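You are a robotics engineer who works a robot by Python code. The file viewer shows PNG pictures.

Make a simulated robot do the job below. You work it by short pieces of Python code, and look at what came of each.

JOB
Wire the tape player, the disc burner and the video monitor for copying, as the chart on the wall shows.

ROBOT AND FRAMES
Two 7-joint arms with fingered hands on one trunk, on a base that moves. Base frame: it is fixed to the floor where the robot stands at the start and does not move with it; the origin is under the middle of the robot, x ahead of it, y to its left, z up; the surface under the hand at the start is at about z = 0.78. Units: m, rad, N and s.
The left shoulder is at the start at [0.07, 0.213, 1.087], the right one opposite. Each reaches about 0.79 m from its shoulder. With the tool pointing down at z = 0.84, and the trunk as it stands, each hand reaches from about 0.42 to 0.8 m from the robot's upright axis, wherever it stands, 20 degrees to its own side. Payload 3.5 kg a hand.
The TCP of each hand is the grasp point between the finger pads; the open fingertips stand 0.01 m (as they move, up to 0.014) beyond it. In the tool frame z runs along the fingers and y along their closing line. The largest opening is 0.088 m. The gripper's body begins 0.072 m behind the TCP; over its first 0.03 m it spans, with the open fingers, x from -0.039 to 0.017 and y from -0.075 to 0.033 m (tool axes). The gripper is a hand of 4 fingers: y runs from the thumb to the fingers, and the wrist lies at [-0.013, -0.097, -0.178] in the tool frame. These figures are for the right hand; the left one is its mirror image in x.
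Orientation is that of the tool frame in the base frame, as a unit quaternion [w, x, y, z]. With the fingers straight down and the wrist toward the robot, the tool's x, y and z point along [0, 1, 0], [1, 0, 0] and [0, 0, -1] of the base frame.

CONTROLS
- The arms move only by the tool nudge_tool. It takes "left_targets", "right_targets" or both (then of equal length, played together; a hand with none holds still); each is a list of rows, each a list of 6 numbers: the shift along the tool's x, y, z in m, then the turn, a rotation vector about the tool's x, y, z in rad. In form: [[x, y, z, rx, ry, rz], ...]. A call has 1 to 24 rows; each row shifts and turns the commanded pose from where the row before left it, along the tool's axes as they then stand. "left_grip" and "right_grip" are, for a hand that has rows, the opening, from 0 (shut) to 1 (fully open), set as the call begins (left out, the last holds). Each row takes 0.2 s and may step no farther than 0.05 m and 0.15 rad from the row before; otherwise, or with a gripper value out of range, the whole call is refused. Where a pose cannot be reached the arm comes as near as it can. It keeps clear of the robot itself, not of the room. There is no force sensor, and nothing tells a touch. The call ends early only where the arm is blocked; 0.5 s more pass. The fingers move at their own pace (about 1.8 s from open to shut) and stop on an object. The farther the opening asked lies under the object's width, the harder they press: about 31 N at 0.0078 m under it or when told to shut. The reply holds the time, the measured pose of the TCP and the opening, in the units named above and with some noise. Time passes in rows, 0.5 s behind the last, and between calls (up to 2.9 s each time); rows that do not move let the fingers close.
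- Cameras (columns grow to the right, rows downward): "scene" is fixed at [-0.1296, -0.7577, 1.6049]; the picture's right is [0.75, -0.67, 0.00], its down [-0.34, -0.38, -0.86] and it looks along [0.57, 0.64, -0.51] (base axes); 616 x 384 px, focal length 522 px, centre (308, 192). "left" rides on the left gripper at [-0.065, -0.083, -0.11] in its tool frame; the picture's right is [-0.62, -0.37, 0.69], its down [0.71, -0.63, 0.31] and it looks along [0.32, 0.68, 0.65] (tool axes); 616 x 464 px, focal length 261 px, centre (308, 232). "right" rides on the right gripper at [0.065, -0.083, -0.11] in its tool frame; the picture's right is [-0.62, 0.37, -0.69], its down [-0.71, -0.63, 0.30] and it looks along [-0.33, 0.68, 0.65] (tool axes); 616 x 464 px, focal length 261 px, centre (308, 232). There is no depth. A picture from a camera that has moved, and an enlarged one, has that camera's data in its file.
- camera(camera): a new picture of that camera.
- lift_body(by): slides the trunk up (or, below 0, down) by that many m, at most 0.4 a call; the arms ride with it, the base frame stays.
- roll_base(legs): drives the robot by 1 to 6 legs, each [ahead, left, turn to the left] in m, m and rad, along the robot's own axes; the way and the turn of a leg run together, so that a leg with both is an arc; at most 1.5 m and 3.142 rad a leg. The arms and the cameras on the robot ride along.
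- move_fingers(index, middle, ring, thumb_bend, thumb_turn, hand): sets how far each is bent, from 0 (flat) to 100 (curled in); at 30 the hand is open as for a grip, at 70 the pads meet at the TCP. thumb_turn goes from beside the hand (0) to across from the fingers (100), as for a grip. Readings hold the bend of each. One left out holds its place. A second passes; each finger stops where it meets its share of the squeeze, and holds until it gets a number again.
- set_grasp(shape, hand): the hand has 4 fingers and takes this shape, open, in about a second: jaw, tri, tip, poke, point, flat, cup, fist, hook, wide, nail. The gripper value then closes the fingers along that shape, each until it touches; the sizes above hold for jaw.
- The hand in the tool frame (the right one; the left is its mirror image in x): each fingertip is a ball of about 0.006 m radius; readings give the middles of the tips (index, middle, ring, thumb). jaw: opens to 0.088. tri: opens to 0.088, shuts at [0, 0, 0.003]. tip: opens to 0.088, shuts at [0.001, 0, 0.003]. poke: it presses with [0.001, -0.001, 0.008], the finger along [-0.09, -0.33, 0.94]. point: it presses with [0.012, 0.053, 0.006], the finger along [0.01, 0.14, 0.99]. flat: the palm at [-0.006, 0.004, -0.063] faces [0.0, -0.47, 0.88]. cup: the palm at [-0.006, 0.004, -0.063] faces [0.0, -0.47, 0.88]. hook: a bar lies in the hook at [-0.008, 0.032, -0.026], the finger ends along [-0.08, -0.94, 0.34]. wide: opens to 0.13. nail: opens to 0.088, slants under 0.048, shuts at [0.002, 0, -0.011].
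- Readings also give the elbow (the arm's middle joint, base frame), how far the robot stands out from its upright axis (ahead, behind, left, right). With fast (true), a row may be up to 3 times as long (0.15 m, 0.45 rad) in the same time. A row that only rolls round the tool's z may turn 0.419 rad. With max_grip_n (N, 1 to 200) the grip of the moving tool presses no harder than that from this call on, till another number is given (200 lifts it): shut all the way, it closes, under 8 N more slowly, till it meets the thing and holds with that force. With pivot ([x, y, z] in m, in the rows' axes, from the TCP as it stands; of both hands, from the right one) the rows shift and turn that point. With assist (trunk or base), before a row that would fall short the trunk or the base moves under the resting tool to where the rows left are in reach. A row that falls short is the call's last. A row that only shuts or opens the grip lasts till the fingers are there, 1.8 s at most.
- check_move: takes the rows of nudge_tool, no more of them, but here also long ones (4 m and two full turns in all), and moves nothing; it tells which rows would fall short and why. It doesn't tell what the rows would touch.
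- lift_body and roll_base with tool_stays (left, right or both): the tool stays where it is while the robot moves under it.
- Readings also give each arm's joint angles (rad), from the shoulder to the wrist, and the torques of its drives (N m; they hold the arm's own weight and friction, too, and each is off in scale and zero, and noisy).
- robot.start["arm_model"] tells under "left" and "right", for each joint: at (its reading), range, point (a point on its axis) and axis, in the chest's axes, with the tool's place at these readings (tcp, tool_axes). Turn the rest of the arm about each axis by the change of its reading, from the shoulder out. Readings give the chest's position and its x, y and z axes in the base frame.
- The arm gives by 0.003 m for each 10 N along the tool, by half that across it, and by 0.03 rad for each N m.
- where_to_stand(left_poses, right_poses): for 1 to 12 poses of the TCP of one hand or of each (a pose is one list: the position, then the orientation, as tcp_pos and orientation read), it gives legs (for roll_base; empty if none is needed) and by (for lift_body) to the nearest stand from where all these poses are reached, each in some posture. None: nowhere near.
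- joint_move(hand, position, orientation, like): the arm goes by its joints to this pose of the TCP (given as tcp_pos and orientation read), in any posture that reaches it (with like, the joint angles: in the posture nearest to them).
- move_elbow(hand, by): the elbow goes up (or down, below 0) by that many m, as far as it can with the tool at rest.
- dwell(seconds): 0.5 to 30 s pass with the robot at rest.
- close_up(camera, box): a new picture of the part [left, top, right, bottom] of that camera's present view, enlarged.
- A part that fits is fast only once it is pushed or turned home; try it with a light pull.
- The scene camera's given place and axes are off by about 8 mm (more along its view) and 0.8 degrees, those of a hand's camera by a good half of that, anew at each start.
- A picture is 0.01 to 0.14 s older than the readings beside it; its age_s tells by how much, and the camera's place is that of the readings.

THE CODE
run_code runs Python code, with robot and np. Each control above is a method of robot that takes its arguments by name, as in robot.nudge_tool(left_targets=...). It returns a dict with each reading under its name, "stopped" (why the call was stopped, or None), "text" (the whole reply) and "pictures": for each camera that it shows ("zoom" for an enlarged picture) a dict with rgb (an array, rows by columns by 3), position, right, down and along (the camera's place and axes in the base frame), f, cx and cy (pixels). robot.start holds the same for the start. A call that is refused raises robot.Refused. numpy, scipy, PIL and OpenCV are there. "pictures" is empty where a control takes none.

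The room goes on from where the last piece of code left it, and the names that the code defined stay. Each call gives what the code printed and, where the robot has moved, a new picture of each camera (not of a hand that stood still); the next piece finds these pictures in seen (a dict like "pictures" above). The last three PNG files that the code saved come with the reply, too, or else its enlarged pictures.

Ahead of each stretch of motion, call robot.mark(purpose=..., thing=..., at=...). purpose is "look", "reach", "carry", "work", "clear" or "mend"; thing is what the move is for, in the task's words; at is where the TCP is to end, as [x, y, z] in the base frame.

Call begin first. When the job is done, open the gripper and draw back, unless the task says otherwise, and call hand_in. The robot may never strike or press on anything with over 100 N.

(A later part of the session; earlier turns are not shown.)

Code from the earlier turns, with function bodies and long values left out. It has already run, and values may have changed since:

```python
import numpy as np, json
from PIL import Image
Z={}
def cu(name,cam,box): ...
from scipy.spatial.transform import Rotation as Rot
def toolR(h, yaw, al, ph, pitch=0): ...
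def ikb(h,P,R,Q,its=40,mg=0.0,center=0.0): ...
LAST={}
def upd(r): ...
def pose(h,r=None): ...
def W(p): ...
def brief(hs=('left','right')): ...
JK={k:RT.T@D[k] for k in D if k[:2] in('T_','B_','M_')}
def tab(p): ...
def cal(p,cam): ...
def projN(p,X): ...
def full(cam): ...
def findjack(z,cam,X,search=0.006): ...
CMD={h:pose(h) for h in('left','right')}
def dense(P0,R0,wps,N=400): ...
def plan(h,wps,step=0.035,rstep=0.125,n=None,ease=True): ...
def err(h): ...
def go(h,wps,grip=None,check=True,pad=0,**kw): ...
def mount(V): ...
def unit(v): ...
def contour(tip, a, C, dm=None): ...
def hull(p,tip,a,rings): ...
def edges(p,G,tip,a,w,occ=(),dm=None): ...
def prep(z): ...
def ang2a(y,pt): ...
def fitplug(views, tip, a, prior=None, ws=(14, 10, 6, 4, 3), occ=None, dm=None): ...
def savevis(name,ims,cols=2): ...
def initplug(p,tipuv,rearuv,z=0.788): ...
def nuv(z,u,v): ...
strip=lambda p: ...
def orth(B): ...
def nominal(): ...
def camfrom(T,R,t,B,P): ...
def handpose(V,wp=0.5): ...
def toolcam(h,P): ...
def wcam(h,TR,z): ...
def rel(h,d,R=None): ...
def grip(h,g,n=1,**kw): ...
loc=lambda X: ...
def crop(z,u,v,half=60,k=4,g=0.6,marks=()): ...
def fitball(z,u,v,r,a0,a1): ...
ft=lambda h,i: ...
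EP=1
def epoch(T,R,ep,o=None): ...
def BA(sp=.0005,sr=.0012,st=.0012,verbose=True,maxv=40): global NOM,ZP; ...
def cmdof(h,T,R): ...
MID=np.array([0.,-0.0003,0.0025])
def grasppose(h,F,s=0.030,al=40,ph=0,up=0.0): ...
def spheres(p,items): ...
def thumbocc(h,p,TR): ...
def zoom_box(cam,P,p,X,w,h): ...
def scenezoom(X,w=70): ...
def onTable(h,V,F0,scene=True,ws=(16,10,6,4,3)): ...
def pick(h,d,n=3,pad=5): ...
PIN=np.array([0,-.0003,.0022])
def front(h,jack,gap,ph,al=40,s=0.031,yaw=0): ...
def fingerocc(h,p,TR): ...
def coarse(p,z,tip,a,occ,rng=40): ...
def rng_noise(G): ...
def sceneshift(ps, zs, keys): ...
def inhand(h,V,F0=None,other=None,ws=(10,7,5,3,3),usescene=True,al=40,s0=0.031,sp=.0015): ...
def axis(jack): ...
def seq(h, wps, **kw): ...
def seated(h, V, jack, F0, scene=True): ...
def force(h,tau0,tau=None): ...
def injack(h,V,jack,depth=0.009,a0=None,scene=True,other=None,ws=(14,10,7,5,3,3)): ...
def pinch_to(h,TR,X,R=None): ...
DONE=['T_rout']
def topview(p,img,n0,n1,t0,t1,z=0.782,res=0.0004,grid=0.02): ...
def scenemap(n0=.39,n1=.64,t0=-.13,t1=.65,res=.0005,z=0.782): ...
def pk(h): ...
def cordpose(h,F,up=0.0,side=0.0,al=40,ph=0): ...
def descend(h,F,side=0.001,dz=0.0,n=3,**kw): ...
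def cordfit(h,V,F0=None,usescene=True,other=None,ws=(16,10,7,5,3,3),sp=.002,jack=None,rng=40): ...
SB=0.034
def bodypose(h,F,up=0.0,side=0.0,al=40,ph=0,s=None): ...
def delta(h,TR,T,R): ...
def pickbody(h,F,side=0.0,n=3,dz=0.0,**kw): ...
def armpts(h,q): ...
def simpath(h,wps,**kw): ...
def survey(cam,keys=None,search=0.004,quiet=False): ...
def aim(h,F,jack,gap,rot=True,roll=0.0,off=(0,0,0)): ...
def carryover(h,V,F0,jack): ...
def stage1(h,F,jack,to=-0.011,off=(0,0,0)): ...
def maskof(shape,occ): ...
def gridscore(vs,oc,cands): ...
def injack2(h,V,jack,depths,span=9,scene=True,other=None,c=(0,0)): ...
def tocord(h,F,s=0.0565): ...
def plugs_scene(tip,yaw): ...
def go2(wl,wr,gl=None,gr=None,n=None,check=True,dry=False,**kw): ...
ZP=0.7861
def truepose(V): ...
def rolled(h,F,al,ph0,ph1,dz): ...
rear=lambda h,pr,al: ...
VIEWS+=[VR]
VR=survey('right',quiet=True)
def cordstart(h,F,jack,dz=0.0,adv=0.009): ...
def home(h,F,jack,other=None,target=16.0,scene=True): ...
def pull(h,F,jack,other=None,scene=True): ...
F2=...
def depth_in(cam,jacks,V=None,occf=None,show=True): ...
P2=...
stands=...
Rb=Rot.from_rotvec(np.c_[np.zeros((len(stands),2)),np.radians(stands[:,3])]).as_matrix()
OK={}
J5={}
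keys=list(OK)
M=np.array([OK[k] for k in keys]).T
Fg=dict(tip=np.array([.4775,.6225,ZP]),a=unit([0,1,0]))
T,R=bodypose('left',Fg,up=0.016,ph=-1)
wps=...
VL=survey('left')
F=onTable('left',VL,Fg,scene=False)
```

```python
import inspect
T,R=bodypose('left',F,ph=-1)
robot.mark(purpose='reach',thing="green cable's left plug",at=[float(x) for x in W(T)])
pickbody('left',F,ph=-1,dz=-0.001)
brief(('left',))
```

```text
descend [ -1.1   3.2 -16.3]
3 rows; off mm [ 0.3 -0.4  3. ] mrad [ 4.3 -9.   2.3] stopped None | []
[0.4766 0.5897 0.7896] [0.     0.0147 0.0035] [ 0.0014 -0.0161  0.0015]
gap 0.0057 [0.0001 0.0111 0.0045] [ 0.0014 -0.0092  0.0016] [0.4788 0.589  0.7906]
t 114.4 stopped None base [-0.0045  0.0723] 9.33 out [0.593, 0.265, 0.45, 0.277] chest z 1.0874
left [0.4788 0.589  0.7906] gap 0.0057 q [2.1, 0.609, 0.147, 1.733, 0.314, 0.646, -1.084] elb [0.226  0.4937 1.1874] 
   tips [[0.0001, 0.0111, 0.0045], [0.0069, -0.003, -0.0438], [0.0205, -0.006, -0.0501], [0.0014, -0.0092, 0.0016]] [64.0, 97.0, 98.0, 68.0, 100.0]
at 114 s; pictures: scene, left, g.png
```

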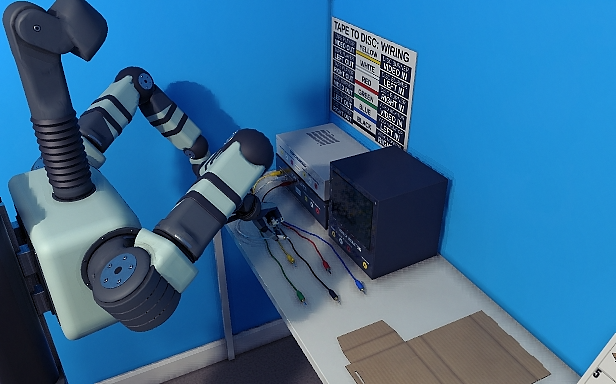

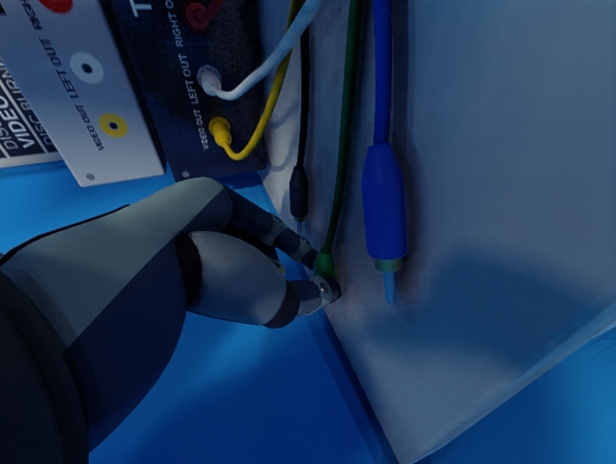

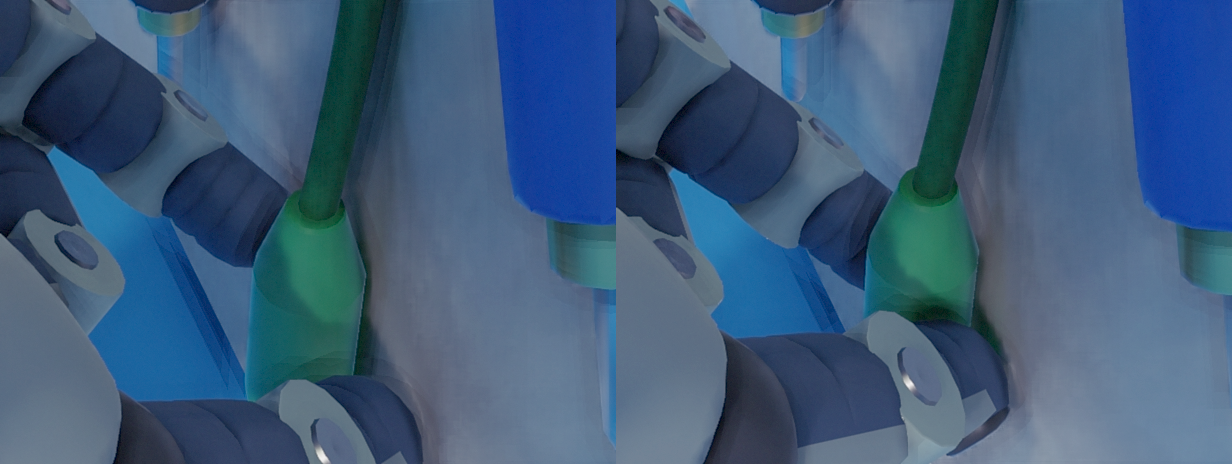

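```python
I=scenemap();Image.fromarray(I).save('map.png')
VR=survey('right');P=full('right');Image.fromarray((255*(P['rgb']/255.)**.6).astype('u1')).resize((1232,928),Image.BICUBIC).save('r.png')
h='left'
T,R=front(h,'B_vout',0.014,32,al=40,s=SB);print(T)
wps=[rel(h,[0,0,.016]),cmdof(h,[0.495,0.578,0.845],toolR(h,62,40,10)),cmdof(h,[0.535,0.555,0.885],toolR(h,25,40,24)),cmdof(h,T,R)]
res=simpath(h,wps,step=.025);print(len(res))
for r in res:print({k:np.round(v,3) for k,v in r[0].items() if k in('tcp','cam','j5','wr')})
```

```text
right rings {'B_vin': ([-0.8, 0.5], 1.0), 'B_lin': ([-0.6, 0.5], 0.92), 'T_vin': ([-0.9, 0.8], 1.0), 'T_lin': ([-0.7, 0.8], 1.0), 'B_vout': ([-1.8, 0.4], 1.0), 'M_lin': ([-0.3, 0.7], 1.0), 'M_rin': ([-0.4, 0.7], 1.0), 'M_vout': ([-0.2, 0.7], 0.99), 'B_lout': ([-1.6, 0.4], 1.0), 'B_rout': ([-1.3, 0.4], 1.0)}
[0.5758 0.5397 0.8951]
max t {'elb': np.float64(0.492), 'j5': np.float64(0.542), 'wr': np.float64(0.546), 'j7': np.float64(0.535), 'cam': np.float64(0.588), 'tcp': np.float64(0.59)} min cam z 0.843 err 0.0 q end [ 2.19  0.43 -0.09  1.24 -0.34 -0.53 -2.36]
every row is in reach
15
{'j5': array([0.351, 0.482, 1.013]), 'wr': array([0.373, 0.491, 0.945]), 'cam': array([0.387, 0.474, 0.843]), 'tcp': array([0.476, 0.59 , 0.801])}
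{'j5': array([0.344, 0.493, 1.032]), 'wr': array([0.371, 0.499, 0.965]), 'cam': array([0.379, 0.483, 0.863]), 'tcp': array([0.478, 0.589, 0.818])}
{'j5': array([0.341, 0.501, 1.044]), 'wr': array([0.373, 0.506, 0.98 ]), 'cam': array([0.374, 0.49 , 0.877]), 'tcp': array([0.483, 0.586, 0.829])}
{'j5': array([0.342, 0.507, 1.054]), 'wr': array([0.378, 0.513, 0.991]), 'cam': array([0.373, 0.498, 0.889]), 'tcp': array([0.489, 0.582, 0.836])}
{'j5': array([0.344, 0.514, 1.064]), 'wr': array([0.384, 0.519, 1.003]), 'cam': array([0.373, 0.507, 0.901]), 'tcp': array([0.495, 0.578, 0.844])}
{'j5': array([0.346, 0.518, 1.072]), 'wr': array([0.388, 0.523, 1.014]), 'cam': array([0.373, 0.516, 0.911]), 'tcp': array([0.501, 0.574, 0.853])}
{'j5': array([0.349, 0.521, 1.08 ]), 'wr': array([0.394, 0.527, 1.024]), 'cam': array([0.375, 0.525, 0.922]), 'tcp': array([0.507, 0.57 , 0.861])}
{'j5': array([0.354, 0.525, 1.088]), 'wr': array([0.402, 0.53 , 1.034]), 'cam': array([0.379, 0.534, 0.932]), 'tcp': array([0.514, 0.566, 0.869])}
{'j5': array([0.36 , 0.527, 1.094]), 'wr': array([0.41 , 0.533, 1.043]), 'cam': array([0.386, 0.543, 0.942]), 'tcp': array([0.521, 0.562, 0.875])}
{'j5': array([0.368, 0.53 , 1.1  ]), 'wr': array([0.421, 0.536, 1.051]), 'cam': array([0.394, 0.552, 0.952]), 'tcp': array([0.529, 0.558, 0.881])}
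{'j5': array([0.376, 0.533, 1.104]), 'wr': array([0.431, 0.539, 1.057]), 'cam': array([0.405, 0.561, 0.959]), 'tcp': array([0.538, 0.554, 0.885])}
{'j5': array([0.384, 0.536, 1.105]), 'wr': array([0.441, 0.541, 1.061]), 'cam': array([0.417, 0.569, 0.964]), 'tcp': array([0.548, 0.549, 0.888])}
{'j5': array([0.394, 0.538, 1.106]), 'wr': array([0.453, 0.543, 1.064]), 'cam': array([0.431, 0.577, 0.968]), 'tcp': array([0.559, 0.545, 0.891])}
{'j5': array([0.405, 0.541, 1.106]), 'wr': array([0.466, 0.545, 1.067]), 'cam': array([0.448, 0.585, 0.973]), 'tcp': array([0.571, 0.541, 0.893])}
{'j5': array([0.41 , 0.542, 1.106]), 'wr': array([0.471, 0.546, 1.068]), 'cam': array([0.455, 0.588, 0.974]), 'tcp': array([0.576, 0.54 , 0.894])}
at 114 s; pictures: scene, map.png, r.png
```

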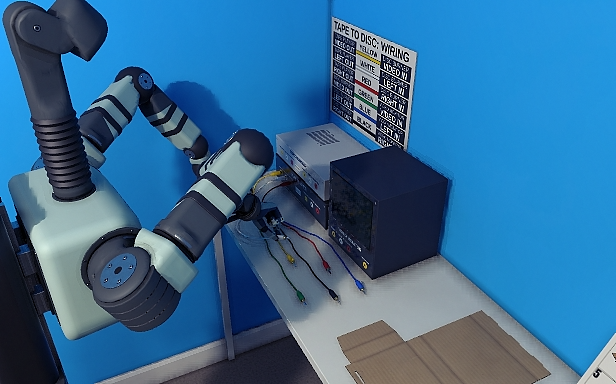

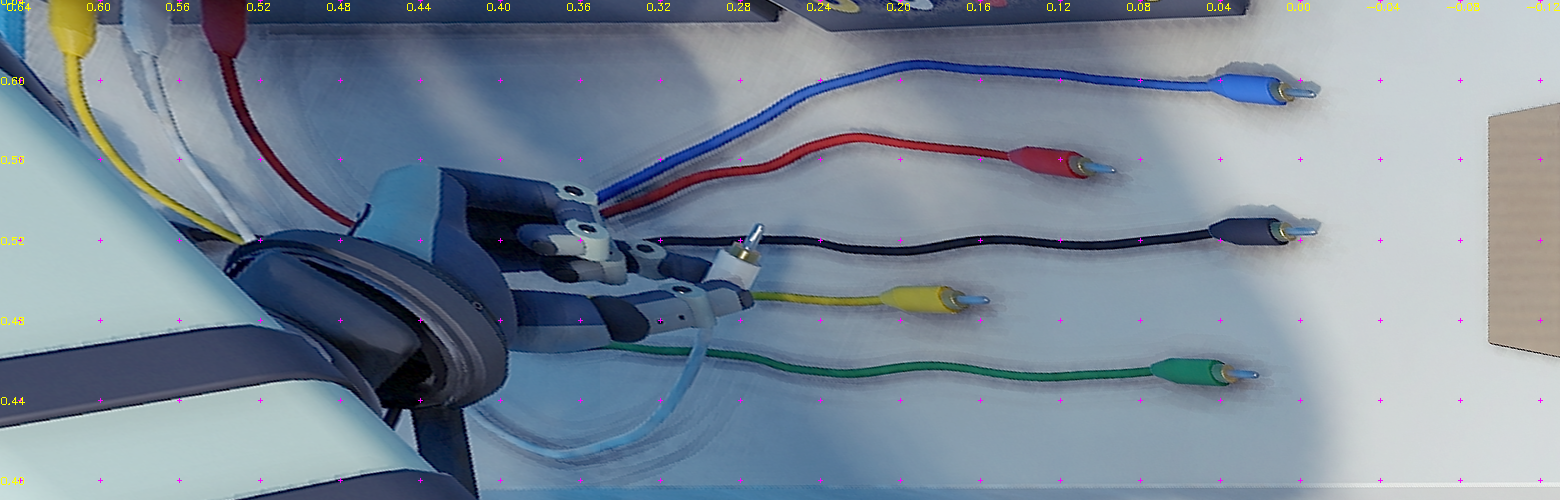

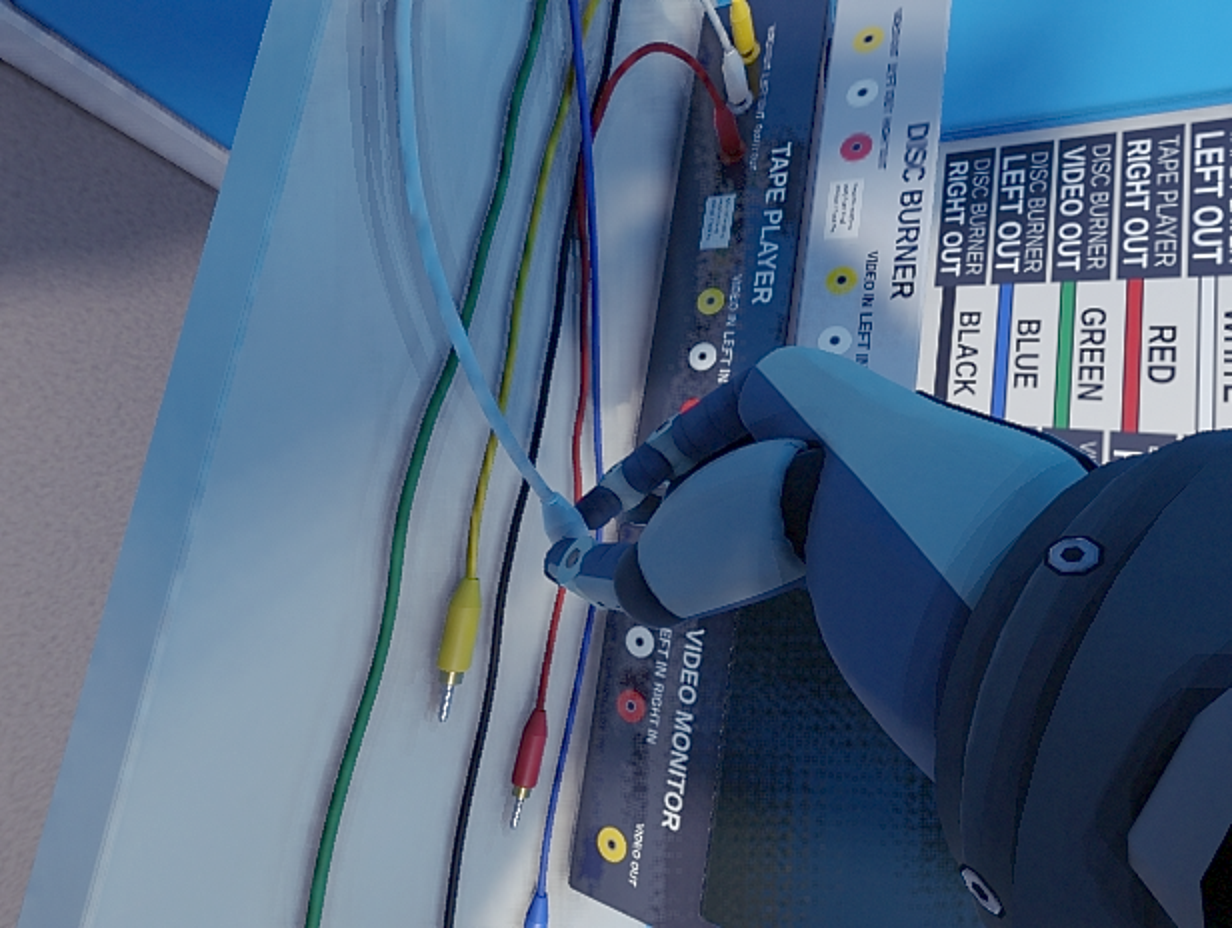

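```python
V=survey('left');TL=truepose(V);P=full('left');p=wcam('left',TL,P)
A=topview(p,P['rgb'],.39,.64,.30,.65,z=.783,res=.0005)
TO=truepose(VR);Pr=full('right');pr=wcam('right',TO,Pr)
B=topview(pr,Pr['rgb'],.39,.64,.30,.65,z=.783,res=.0005)
Image.fromarray(np.hstack([A,B])).save('map.png')
z=cu('a','left',[230,0,460,173]);z2=cu('b','right',[170,0,400,173])
savevis('g',[(255*(Z[k]['rgb']/255.)**.55).astype('u1') for k in'ab'])
print(p['position'],pr['position'])
```

```text
left rings {'B_vout': ([-1.2, -0.7], 1.0), 'B_lout': ([-1.1, -0.7], 1.0)}
[0.3907 0.4771 0.8292] [0.3285 0.2265 0.9084]
at 114 s; pictures: map.png, g.png
```

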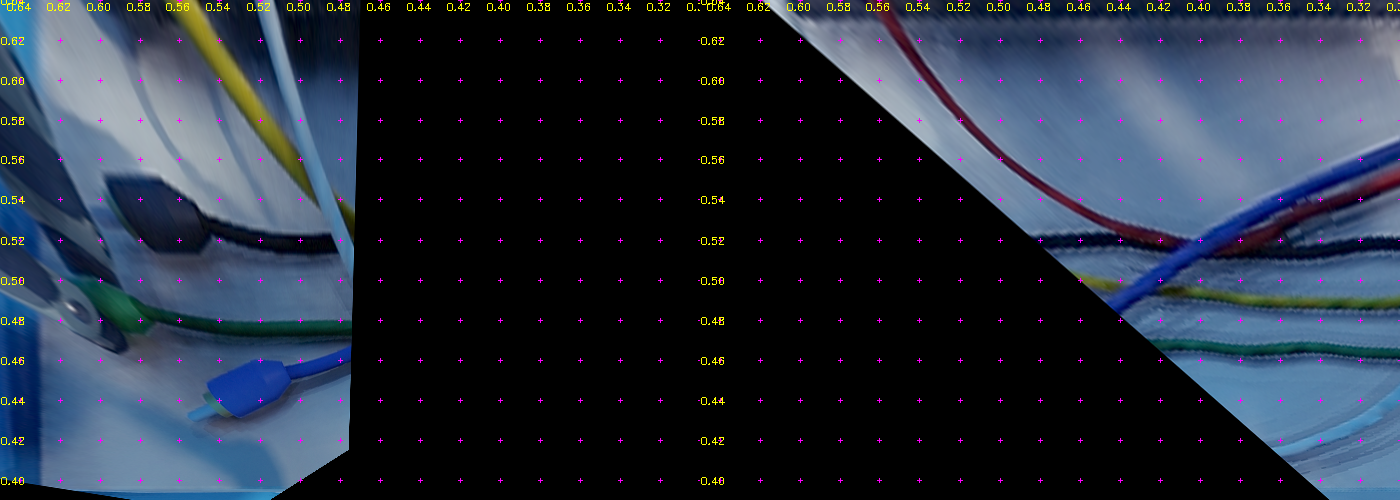

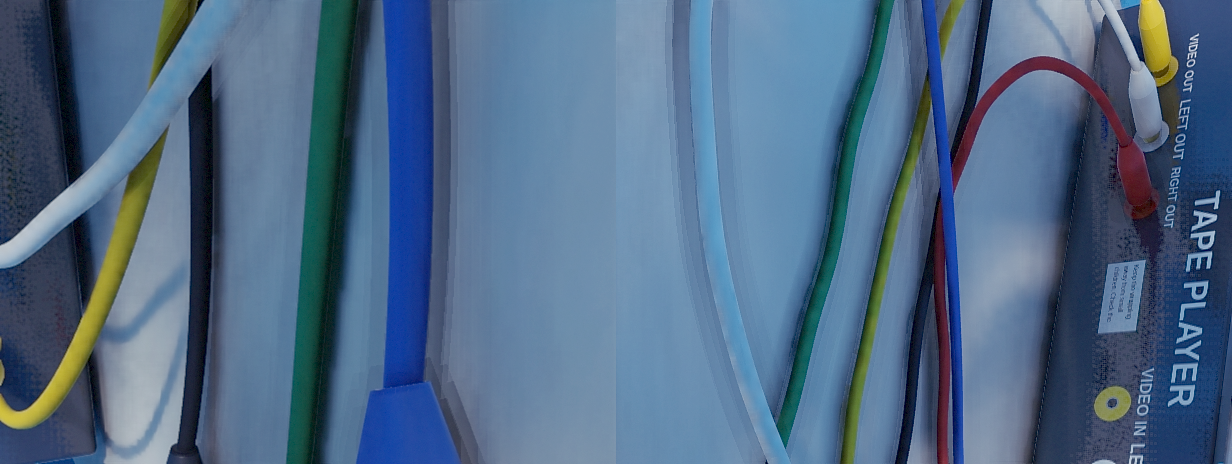

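```python
h='left'
robot.mark(purpose='carry',thing="green cable's left plug to the disc burner's VIDEO OUT",at=[float(x) for x in W(T)])
go(h,wps,step=.025)
brief(('left',))
V=survey(h);tau0=np.array(LAST[h+'_joint torques']);VR=survey('right',quiet=True)
F=inhand(h,V,None,s0=SB,al=40,other=VR,sp=.003);print('jack-tip',np.round((JK['B_vout']-F['tip'])*1000,1))
```

```text
15 rows; off mm [0.1 0.  2.8] mrad [-1.3 -2.4  1.7] stopped None | []
t 117.8 stopped None base [-0.0045  0.0723] 9.33 out [0.667, 0.265, 0.461, 0.277] chest z 1.0863
left [0.5756 0.5398 0.8966] gap 0.0058 q [2.215, 0.417, -0.122, 1.26, -0.367, -0.515, -2.339] elb [0.2368 0.4507 1.2256] 
   tips [[-0.0011, 0.0098, 0.0025], [0.0073, -0.0032, -0.0464], [0.0207, -0.0051, -0.0508], [0.0008, -0.0088, 0.0035]] [65.0, 98.0, 99.0, 69.0, 100.0]
left rings {'T_rin': ([-1.5, -0.0], 1.0), 'B_vout': ([-0.8, -0.2], 1.0)}
scene shift px [ 0.3 -0.3] 6
code21:65: RuntimeWarning: Mean of empty slice.
  return dict(tip=tip,a=a,vis=vis,inl=float((np.abs(r[ok])<1.5).mean()),n=int(ok.sum()),Es=Es)
numpy/_core/_methods.py:144: RuntimeWarning: invalid value encountered in scalar divide
  ret = ret.dtype.type(ret / rcount)
tip [0.6098 0.5403 0.8944] yaw,pitch [2.2 3.5] in tool [0.0251 0.0001 0.0233] [ 0.7849 -0.0648  0.6162] s 0.0324 off axis [-0.1  1.3  1.2] inl nan 0
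jack-tip [15.4  0.6 -0.6]
at 120 s; pictures: scene, left, fit.png
```

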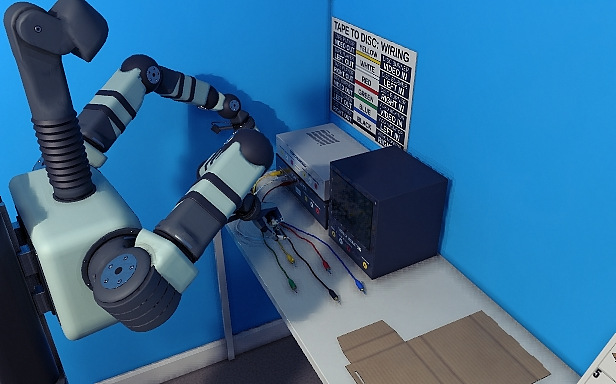

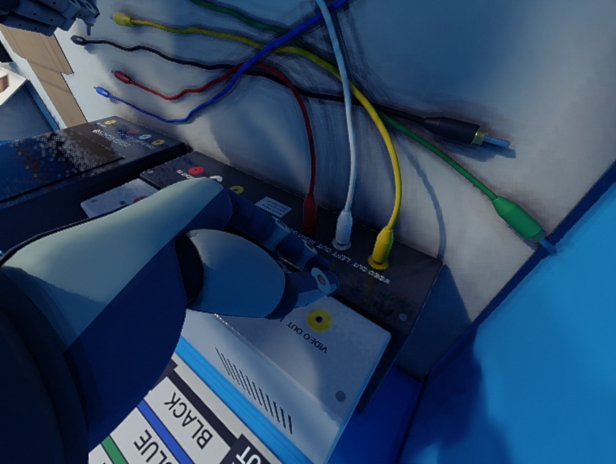

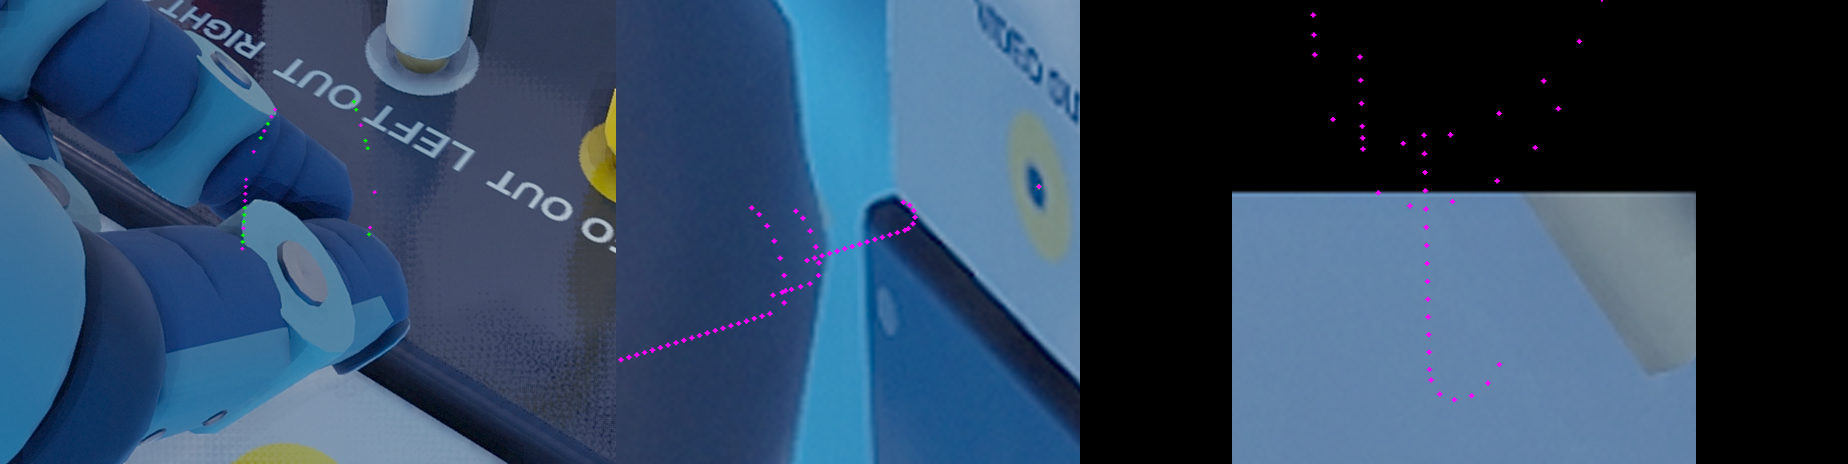

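```python
import linecache
ks=[k for k in linecache.cache if k.startswith('code') or 'code' in k[:8]]
print(ks[:80])
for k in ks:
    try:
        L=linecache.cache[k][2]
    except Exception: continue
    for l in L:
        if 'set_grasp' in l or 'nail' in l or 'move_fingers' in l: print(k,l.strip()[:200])
TL=truepose(V);P=full('left');p=wcam('left',TL,P)
A=topview(p,P['rgb'],.39,.64,.25,.67,z=.785,res=.0004)
Image.fromarray(A).save('map.png')
z=cu('a','left',[330,60,590,256]);savevis('g',[(255*(Z[k]['rgb']/255.)**.55).astype('u1') for k in'a'])
```

```text
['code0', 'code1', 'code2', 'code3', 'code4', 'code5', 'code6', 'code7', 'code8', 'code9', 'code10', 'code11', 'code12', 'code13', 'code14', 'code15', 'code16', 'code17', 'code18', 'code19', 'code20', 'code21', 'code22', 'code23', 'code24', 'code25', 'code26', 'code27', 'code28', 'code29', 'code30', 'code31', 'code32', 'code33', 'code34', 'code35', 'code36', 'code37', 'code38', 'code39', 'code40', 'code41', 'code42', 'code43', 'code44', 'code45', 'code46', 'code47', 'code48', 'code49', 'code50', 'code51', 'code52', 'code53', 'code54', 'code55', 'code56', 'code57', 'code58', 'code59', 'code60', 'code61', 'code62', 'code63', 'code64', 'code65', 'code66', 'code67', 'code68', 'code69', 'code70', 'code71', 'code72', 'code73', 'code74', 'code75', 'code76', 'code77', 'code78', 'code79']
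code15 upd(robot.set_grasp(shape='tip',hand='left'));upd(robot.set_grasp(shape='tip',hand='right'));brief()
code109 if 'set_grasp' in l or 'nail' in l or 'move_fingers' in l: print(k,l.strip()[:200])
at 120 s; pictures: map.png, g.png
```

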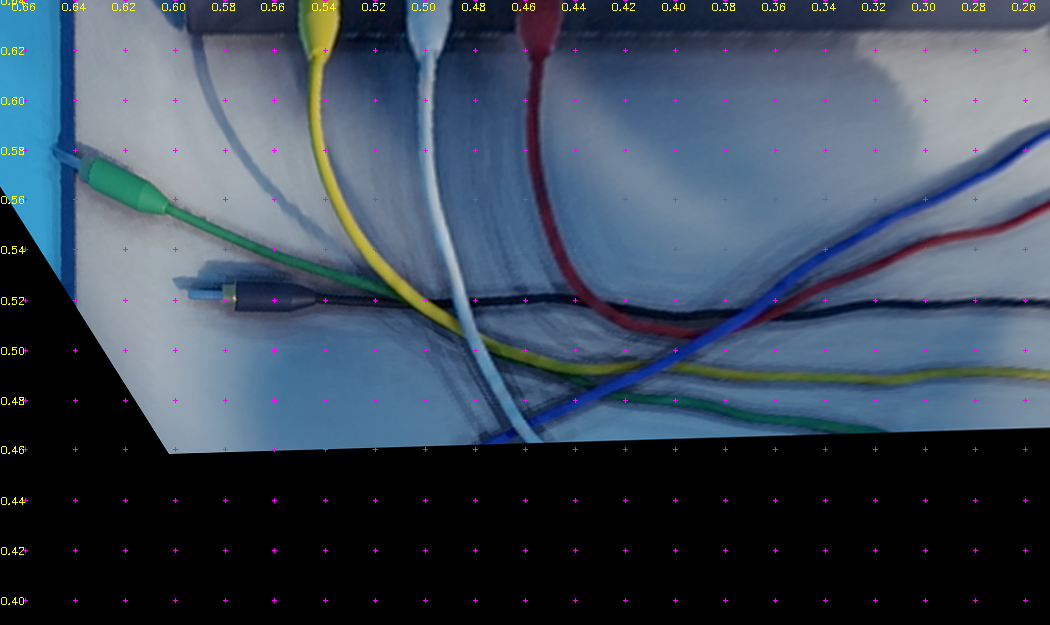

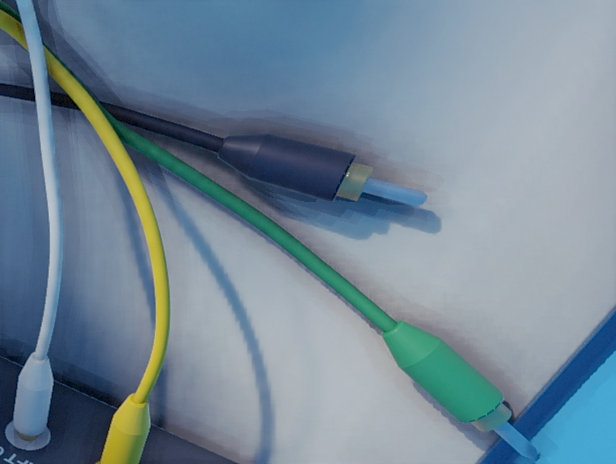

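```python
h='left'
FG=onTable(h,V,dict(tip=np.array([.579,.648,ZP]),a=ang2a(np.radians(62),0)),scene=False)
vis1=FG['vis'][0]
FK=onTable(h,V,dict(tip=np.array([.522,.595,ZP]),a=ang2a(np.radians(90),0)),scene=False)
savevis('fit',[vis1,FK['vis'][0]])
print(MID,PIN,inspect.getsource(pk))
for al in(25,30,35,40):
    T,R=bodypose(h,FG,up=.02,al=al,ph=0)
    wps=[cmdof(h,[.56,.575,.865],toolR(h,30,36,18)),cmdof(h,T,R)]
    print(al,T);res=simpath(h,wps,step=.025);print({k:np.round(v,3) for k,v in res[-1][0].items()})
```

```text
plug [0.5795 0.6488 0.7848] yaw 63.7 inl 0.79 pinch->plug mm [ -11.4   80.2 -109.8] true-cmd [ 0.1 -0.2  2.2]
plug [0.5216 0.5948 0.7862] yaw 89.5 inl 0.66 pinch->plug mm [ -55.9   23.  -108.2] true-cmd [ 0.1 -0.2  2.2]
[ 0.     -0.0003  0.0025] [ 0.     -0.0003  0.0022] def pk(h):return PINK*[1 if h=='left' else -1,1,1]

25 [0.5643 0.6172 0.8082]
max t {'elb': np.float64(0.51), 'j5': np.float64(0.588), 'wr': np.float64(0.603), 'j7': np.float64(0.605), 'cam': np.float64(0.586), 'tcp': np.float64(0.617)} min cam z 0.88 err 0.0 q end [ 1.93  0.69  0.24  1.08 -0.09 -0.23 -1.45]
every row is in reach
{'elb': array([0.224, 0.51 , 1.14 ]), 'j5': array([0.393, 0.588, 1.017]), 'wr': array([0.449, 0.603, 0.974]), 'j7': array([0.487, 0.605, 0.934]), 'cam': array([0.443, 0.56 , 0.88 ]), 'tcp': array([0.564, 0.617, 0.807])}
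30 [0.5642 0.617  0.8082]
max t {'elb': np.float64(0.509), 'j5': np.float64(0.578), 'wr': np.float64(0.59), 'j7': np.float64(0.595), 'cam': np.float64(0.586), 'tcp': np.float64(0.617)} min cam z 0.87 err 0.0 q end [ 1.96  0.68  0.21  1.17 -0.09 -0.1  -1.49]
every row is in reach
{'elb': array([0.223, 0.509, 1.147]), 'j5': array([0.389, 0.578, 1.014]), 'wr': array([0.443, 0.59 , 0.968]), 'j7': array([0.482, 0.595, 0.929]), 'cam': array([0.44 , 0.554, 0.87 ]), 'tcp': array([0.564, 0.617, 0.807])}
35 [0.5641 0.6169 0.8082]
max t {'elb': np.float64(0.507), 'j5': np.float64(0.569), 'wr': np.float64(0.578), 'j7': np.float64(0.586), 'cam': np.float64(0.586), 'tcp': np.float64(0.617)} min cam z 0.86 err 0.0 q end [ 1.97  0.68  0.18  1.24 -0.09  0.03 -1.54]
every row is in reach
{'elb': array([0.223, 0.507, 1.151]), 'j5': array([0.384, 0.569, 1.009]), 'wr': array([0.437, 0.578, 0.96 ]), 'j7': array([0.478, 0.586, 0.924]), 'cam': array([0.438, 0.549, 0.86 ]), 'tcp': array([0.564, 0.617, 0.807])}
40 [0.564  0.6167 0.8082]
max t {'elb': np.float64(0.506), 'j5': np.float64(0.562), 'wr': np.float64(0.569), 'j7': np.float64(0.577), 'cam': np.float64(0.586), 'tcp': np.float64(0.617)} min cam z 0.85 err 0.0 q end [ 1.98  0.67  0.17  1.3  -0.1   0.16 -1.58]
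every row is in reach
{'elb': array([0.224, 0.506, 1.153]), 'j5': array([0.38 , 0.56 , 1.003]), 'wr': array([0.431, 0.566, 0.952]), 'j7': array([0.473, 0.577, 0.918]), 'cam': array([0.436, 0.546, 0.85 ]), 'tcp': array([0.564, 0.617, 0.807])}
at 120 s; pictures: scene, fit.png
```

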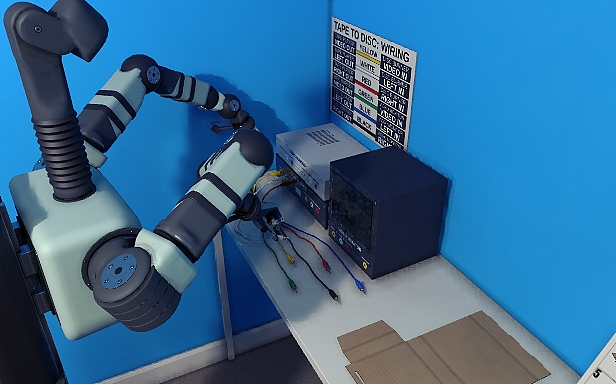

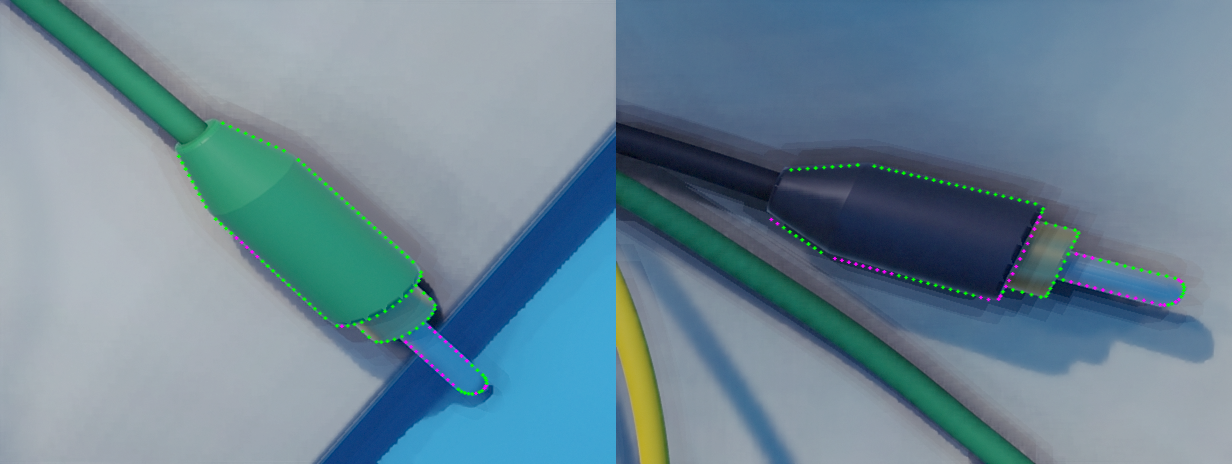

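```python
h='left'
T,R=bodypose(h,FG,up=.022,al=35,ph=0)
robot.mark(purpose='mend',thing="green cable's left plug, which slipped out",at=[float(x) for x in W(T)])
upd(robot.set_grasp(shape='nail',hand='left'));print(LAST['left_fingertips'],LAST['left_bend'],LAST['left_finger_gap'])
wps=[cmdof(h,[.553,.56,.88],toolR(h,20,38,22)),cmdof(h,[.556,.595,.845],toolR(h,50,36,8)),cmdof(h,T,R)]
go(h,wps,grip=0.27,step=.025)
brief(('left',))
V=survey(h)
cu('a',h,[230,170,410,305]);savevis('g',[(255*(Z[k]['rgb']/255.)**.55).astype('u1') for k in'a'])
```

```text
[[0.0002, 0.0448, 0.0028], [0.0076, -0.0026, -0.0401], [0.0216, -0.0058, -0.0465], [0.0002, -0.0489, 0.0022]] [33.0, 93.0, 95.0, 32.0, 97.0] 0.0808
12 rows; off mm [-2.2 -0.   0.5] mrad [ 0.4 -7.   0.6] stopped None | []
t 123.9 stopped None base [-0.0045  0.0723] 9.33 out [0.685, 0.265, 0.484, 0.276] chest z 1.0879
left [0.5616 0.6169 0.8094] gap 0.024 q [1.995, 0.684, 0.182, 1.269, -0.086, 0.045, -1.548] elb [0.2188 0.5071 1.1565] 
   tips [[-0.0027, 0.018, -0.0113], [0.0071, -0.0041, -0.0395], [0.0209, -0.0063, -0.0463], [-0.0004, -0.0179, -0.0124]] [71.0, 93.0, 95.0, 50.0, 100.0]
left rings {'B_vout': ([-0.6, 0.6], 1.0), 'B_lout': ([-0.5, 0.6], 1.0)}
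at 124 s; pictures: scene, left, g.png
```

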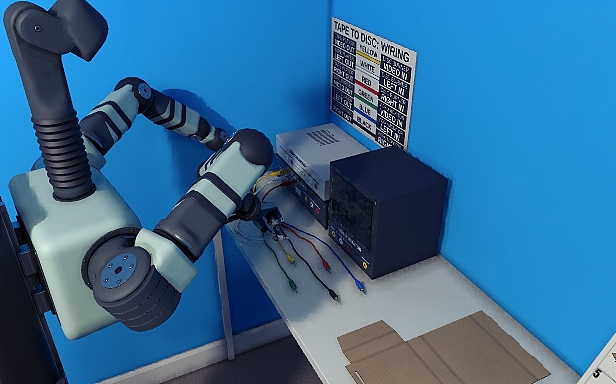

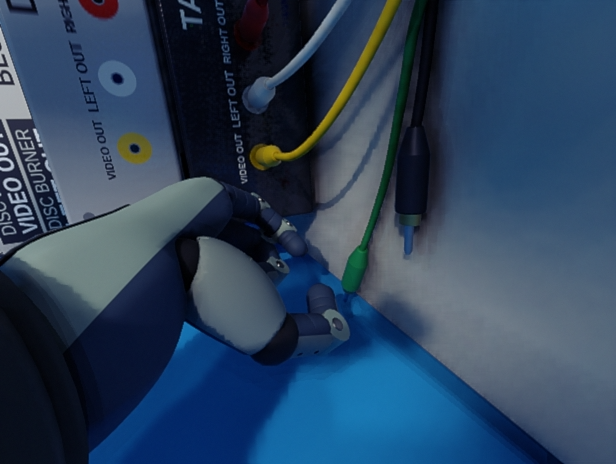

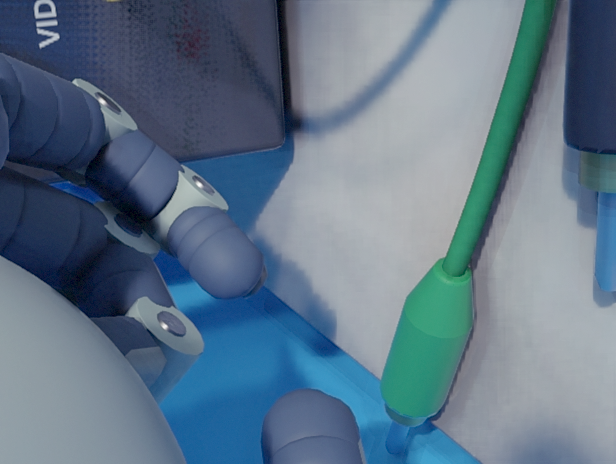

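```python
h='left'
rs=[robot.camera(camera=h) for i in range(6)]
print([k for k in rs[0] if k not in('pictures','text')])
for r in rs:print(r.get('left_fingertips'),r.get('left_tcp_pos'),r.get('clock'))
FG=onTable(h,V,FG,scene=False)
TR=FG['TR'];P=full(h);p=wcam(h,TR,P)
ims=[]
for i in(0,3):
    X=TR[0]+TR[1]@ft(h,i);z=zoom_box(h,P,p,X,80,60);pz=wcam(h,TR,z);u,v=projN(pz,X);r=pz['f']*.006/((X-pz['position'])@pz['along'])
    ims.append(crop(z,u,v,150,2,g=.5,marks=[(u,v,r)]))
savevis('g',ims)
```

```text
['stopped', 'taken']
None None None
None None None
None None None
None None None
None None None
None None None
plug [0.5781 0.6477 0.7862] yaw 63.4 inl 0.95 pinch->plug mm [  0.8   2.  -21.5] true-cmd [-0.7 -0.3  0.8]
at 124 s; pictures: fit.png, g.png
```

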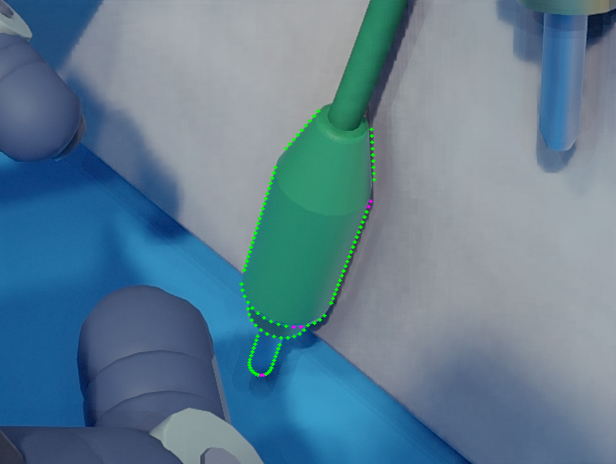

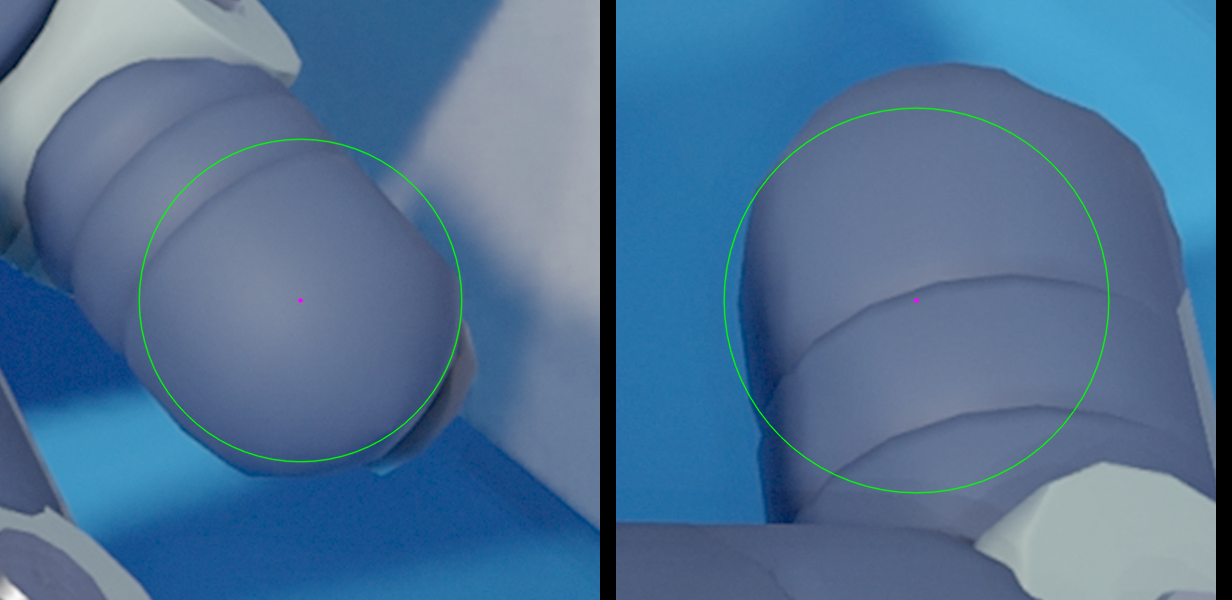

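```python
h='left'
SH={'left':'nail','right':'tip'}
def pin(h):return np.array([-.0015 if h=='left' else .0015,0,-.0115]) if SH[h]=='nail' else PIN
def bodypose(h,F,up=0.0,side=0.0,al=35,ph=0,s=None):
    a=F['a'];R=toolR(h,np.degrees(np.arctan2(a[1],a[0])),al,ph);c=F['tip']-(s or SB)*a;c[2]=0.7862+up
    return c-R@pin(h)+side*R[:,1],R
def front(h,jack,gap,ph,al=35,s=0.031,yaw=0):
    R=toolR(h,yaw,al,ph);a=ang2a(np.radians(yaw),0);return JK[jack]-(gap+s)*a-R@pin(h),R
def tipsw(h,TR=None):
    T,R=TR or pose(h);return np.round(np.array([T+R@ft(h,0),T+R@ft(h,3)]),4).tolist()
T,R=bodypose(h,FG,al=35,s=0.033,up=-.001);print(T)
robot.mark(purpose='mend',thing="green cable's left plug, which slipped out",at=[float(x) for x in W(T)])
tau0=np.array(LAST[h+'_joint torques'])
go(h,[delta(h,FG['TR'],T,R)],n=4);print(pose(h)[0],tipsw(h),force(h,tau0)[0])
cu('a',h,[250,215,390,320])
V=survey(h);G=onTable(h,V,FG,scene=False)
savevis('g',[(255*(Z[k]['rgb']/255.)**.55).astype('u1') for k in'a'])
```

```text
[0.5669 0.6252 0.7766]
4 rows; off mm [ 0.7 -1.3  2.3] mrad [-1.1 -3.5 -1. ] stopped None | []
[0.5683 0.6243 0.7781] [[0.5805, 0.6107, 0.7855], [0.549, 0.6257, 0.7881]] [-1.9489 -0.3097  1.2754]
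left rings {'B_vout': ([-0.6, 0.2], 1.0), 'B_lout': ([-0.4, 0.2], 1.0)}
plug [0.5775 0.6454 0.7866] yaw 60.8 inl 0.78 pinch->plug mm [-5.8 -7.8  9.9] true-cmd [ 0.1 -0.7  3. ]
at 125 s; pictures: scene, left, fit.png, g.png
```

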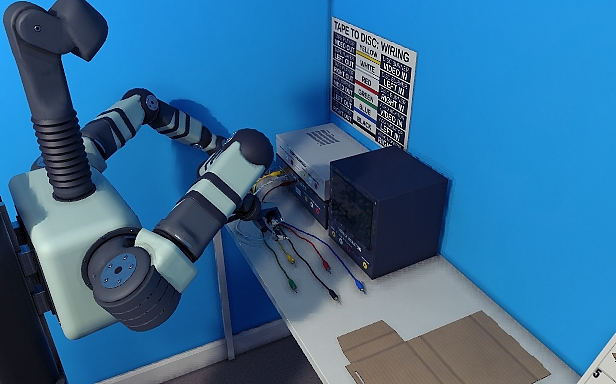

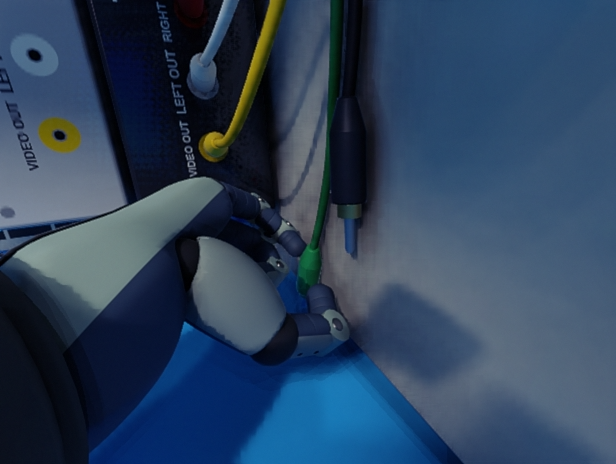

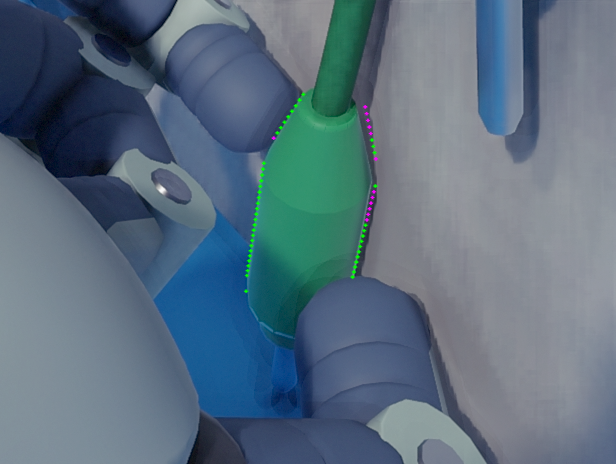

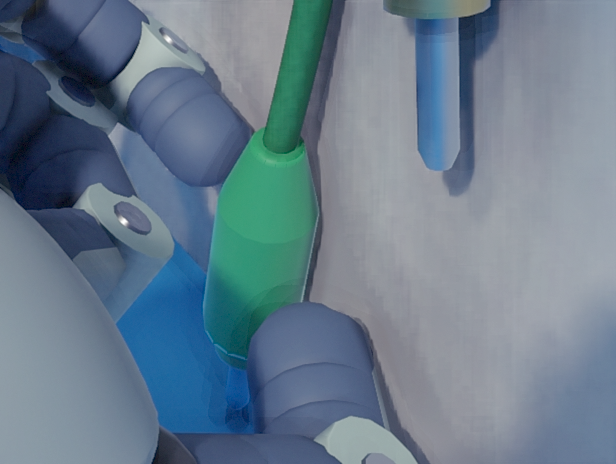

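```python
h='left'
seq(h,[rel(h,[0,0,-.0015])]*5,left_grip=0.0,max_grip_n=6)
print(pose(h)[0],tipsw(h),force(h,tau0)[0],LAST['left_finger_gap'],LAST['left_bend'])
cu('a',h,[250,215,390,320])
robot.mark(purpose='carry',thing="green cable's left plug to the disc burner's VIDEO OUT",at=[float(x) for x in W(front(h,'B_vout',.014,32,s=.033)[0])])
seq(h,[rel(h,[-.001,-.002,.009]),rel(h,[-.003,-.006,.018])])
print(pose(h)[0],tipsw(h),LAST['left_finger_gap'],LAST['left_bend'])
cu('b',h,[250,215,390,320])
savevis('g',[(255*(Z[k]['rgb']/255.)**.55).astype('u1') for k in'ab'])
```

```text
5 rows; off mm [ 1.3 -0.7  5.6] mrad [-2.9 -8.3  0.2] stopped None tau [10.88, -1.55, 0.86, -2.47, 0.02, -0.37, 0.06] tips [-0.0025  0.009  -0.0107] [-0.0021 -0.0119 -0.0125]
[0.5689 0.6248 0.7799] [[0.5732, 0.6135, 0.7873], [0.5542, 0.6223, 0.7889]] [-2.5128 -0.4387 -2.9282] 0.0085 [74.0, 94.0, 96.0, 50.0, 100.0]
2 rows; off mm [ 0.5 -0.8  2.4] mrad [-2.6 -4.7 -1.5] stopped None tau [14.36, -2.65, 1.78, -3.88, -0.56, 0.18, 0.01] tips [-0.0033  0.0094 -0.0098] [-0.0021 -0.0119 -0.0125]
[0.5651 0.6187 0.7947] [[0.5698, 0.6071, 0.8009], [0.5505, 0.6162, 0.8038]] 0.0082 [74.0, 98.0, 100.0, 50.0, 100.0]
at 127 s; pictures: scene, left, g.png
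```

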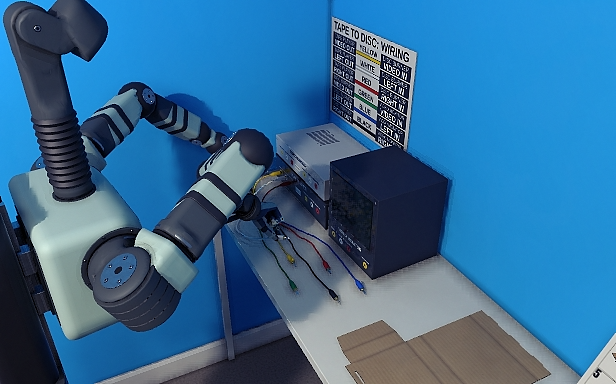

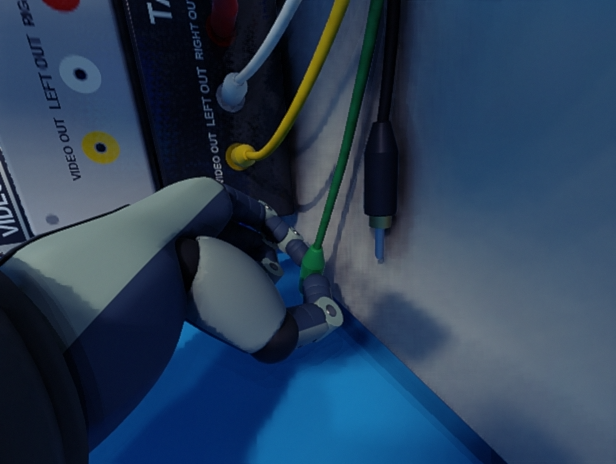

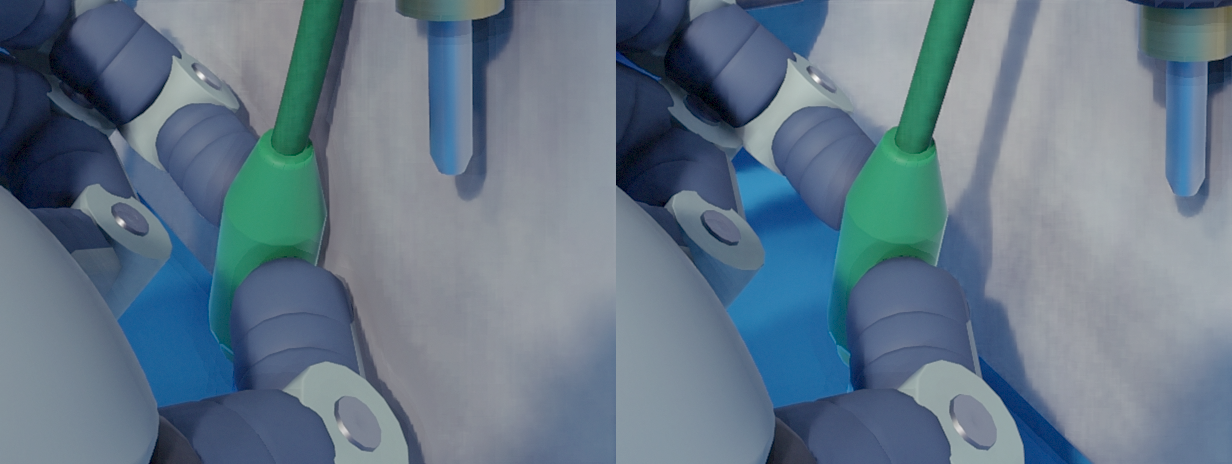

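```python
h='left'
def thumbocc(h,p,TR):
    t=ft(h,3);w=lambda x:TR[0]+TR[1]@x
    if SH[h]=='nail':
        k=t+[0,-.014,-.006];return [spheres(p,[(w(t),.0076),(w(k),.009)]),spheres(p,[(w(k),.009),(w(k+[0,-.003,-.02]),.009)])]
    k=t+[0,-.009,-.018];return [spheres(p,[(w(t),.0068),(w(k),.0095)])]
def fingerocc(h,p,TR):
    s=1 if h=='left' else -1;w=lambda x:TR[0]+TR[1]@(np.array(x)*[s,1,1]);o=[]
    i=ft(h,0)*[s,1,1];k=i+[0,.012,-.004] if SH[h]=='nail' else np.array([0,.019,-.008])
    o.append(spheres(p,[(w(i),.0058),(w(k),.007)]));o.append(spheres(p,[(w(k),.007),(w([-.002,.030,-.027]),.0075)]))
    for x in(.008,.022):o.append(spheres(p,[(w([x,.004,-.024]),.007),(w([x,.024,-.022]),.0075),(w([x,.026,-.05]),.008)]))
    return o
V=survey(h)
F=inhand(h,V,None,s0=.033,al=35,usescene=False,sp=.003)
TR=F['TR'];m=F['tl']-0.033*F['al'];print('axis point in tool',m,'tips',ft(h,0),ft(h,3))
```

```text
left rings {'B_vout': ([-0.1, -0.3], 1.0), 'B_lout': ([-0.1, -0.2], 1.0)}
tip [0.5736 0.6422 0.8011] yaw,pitch [65.   1.4] in tool [ 0.0251 -0.0029  0.0087] [ 0.8338 -0.0297  0.5513] s 0.0341 off axis [ 0.6 -0.3  1.2] inl 0.98 45
axis point in tool [-0.0025 -0.0019 -0.0095] tips [-0.0033  0.0094 -0.0098] [-0.0021 -0.0119 -0.0125]
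at 127 s; pictures: fit.png
```

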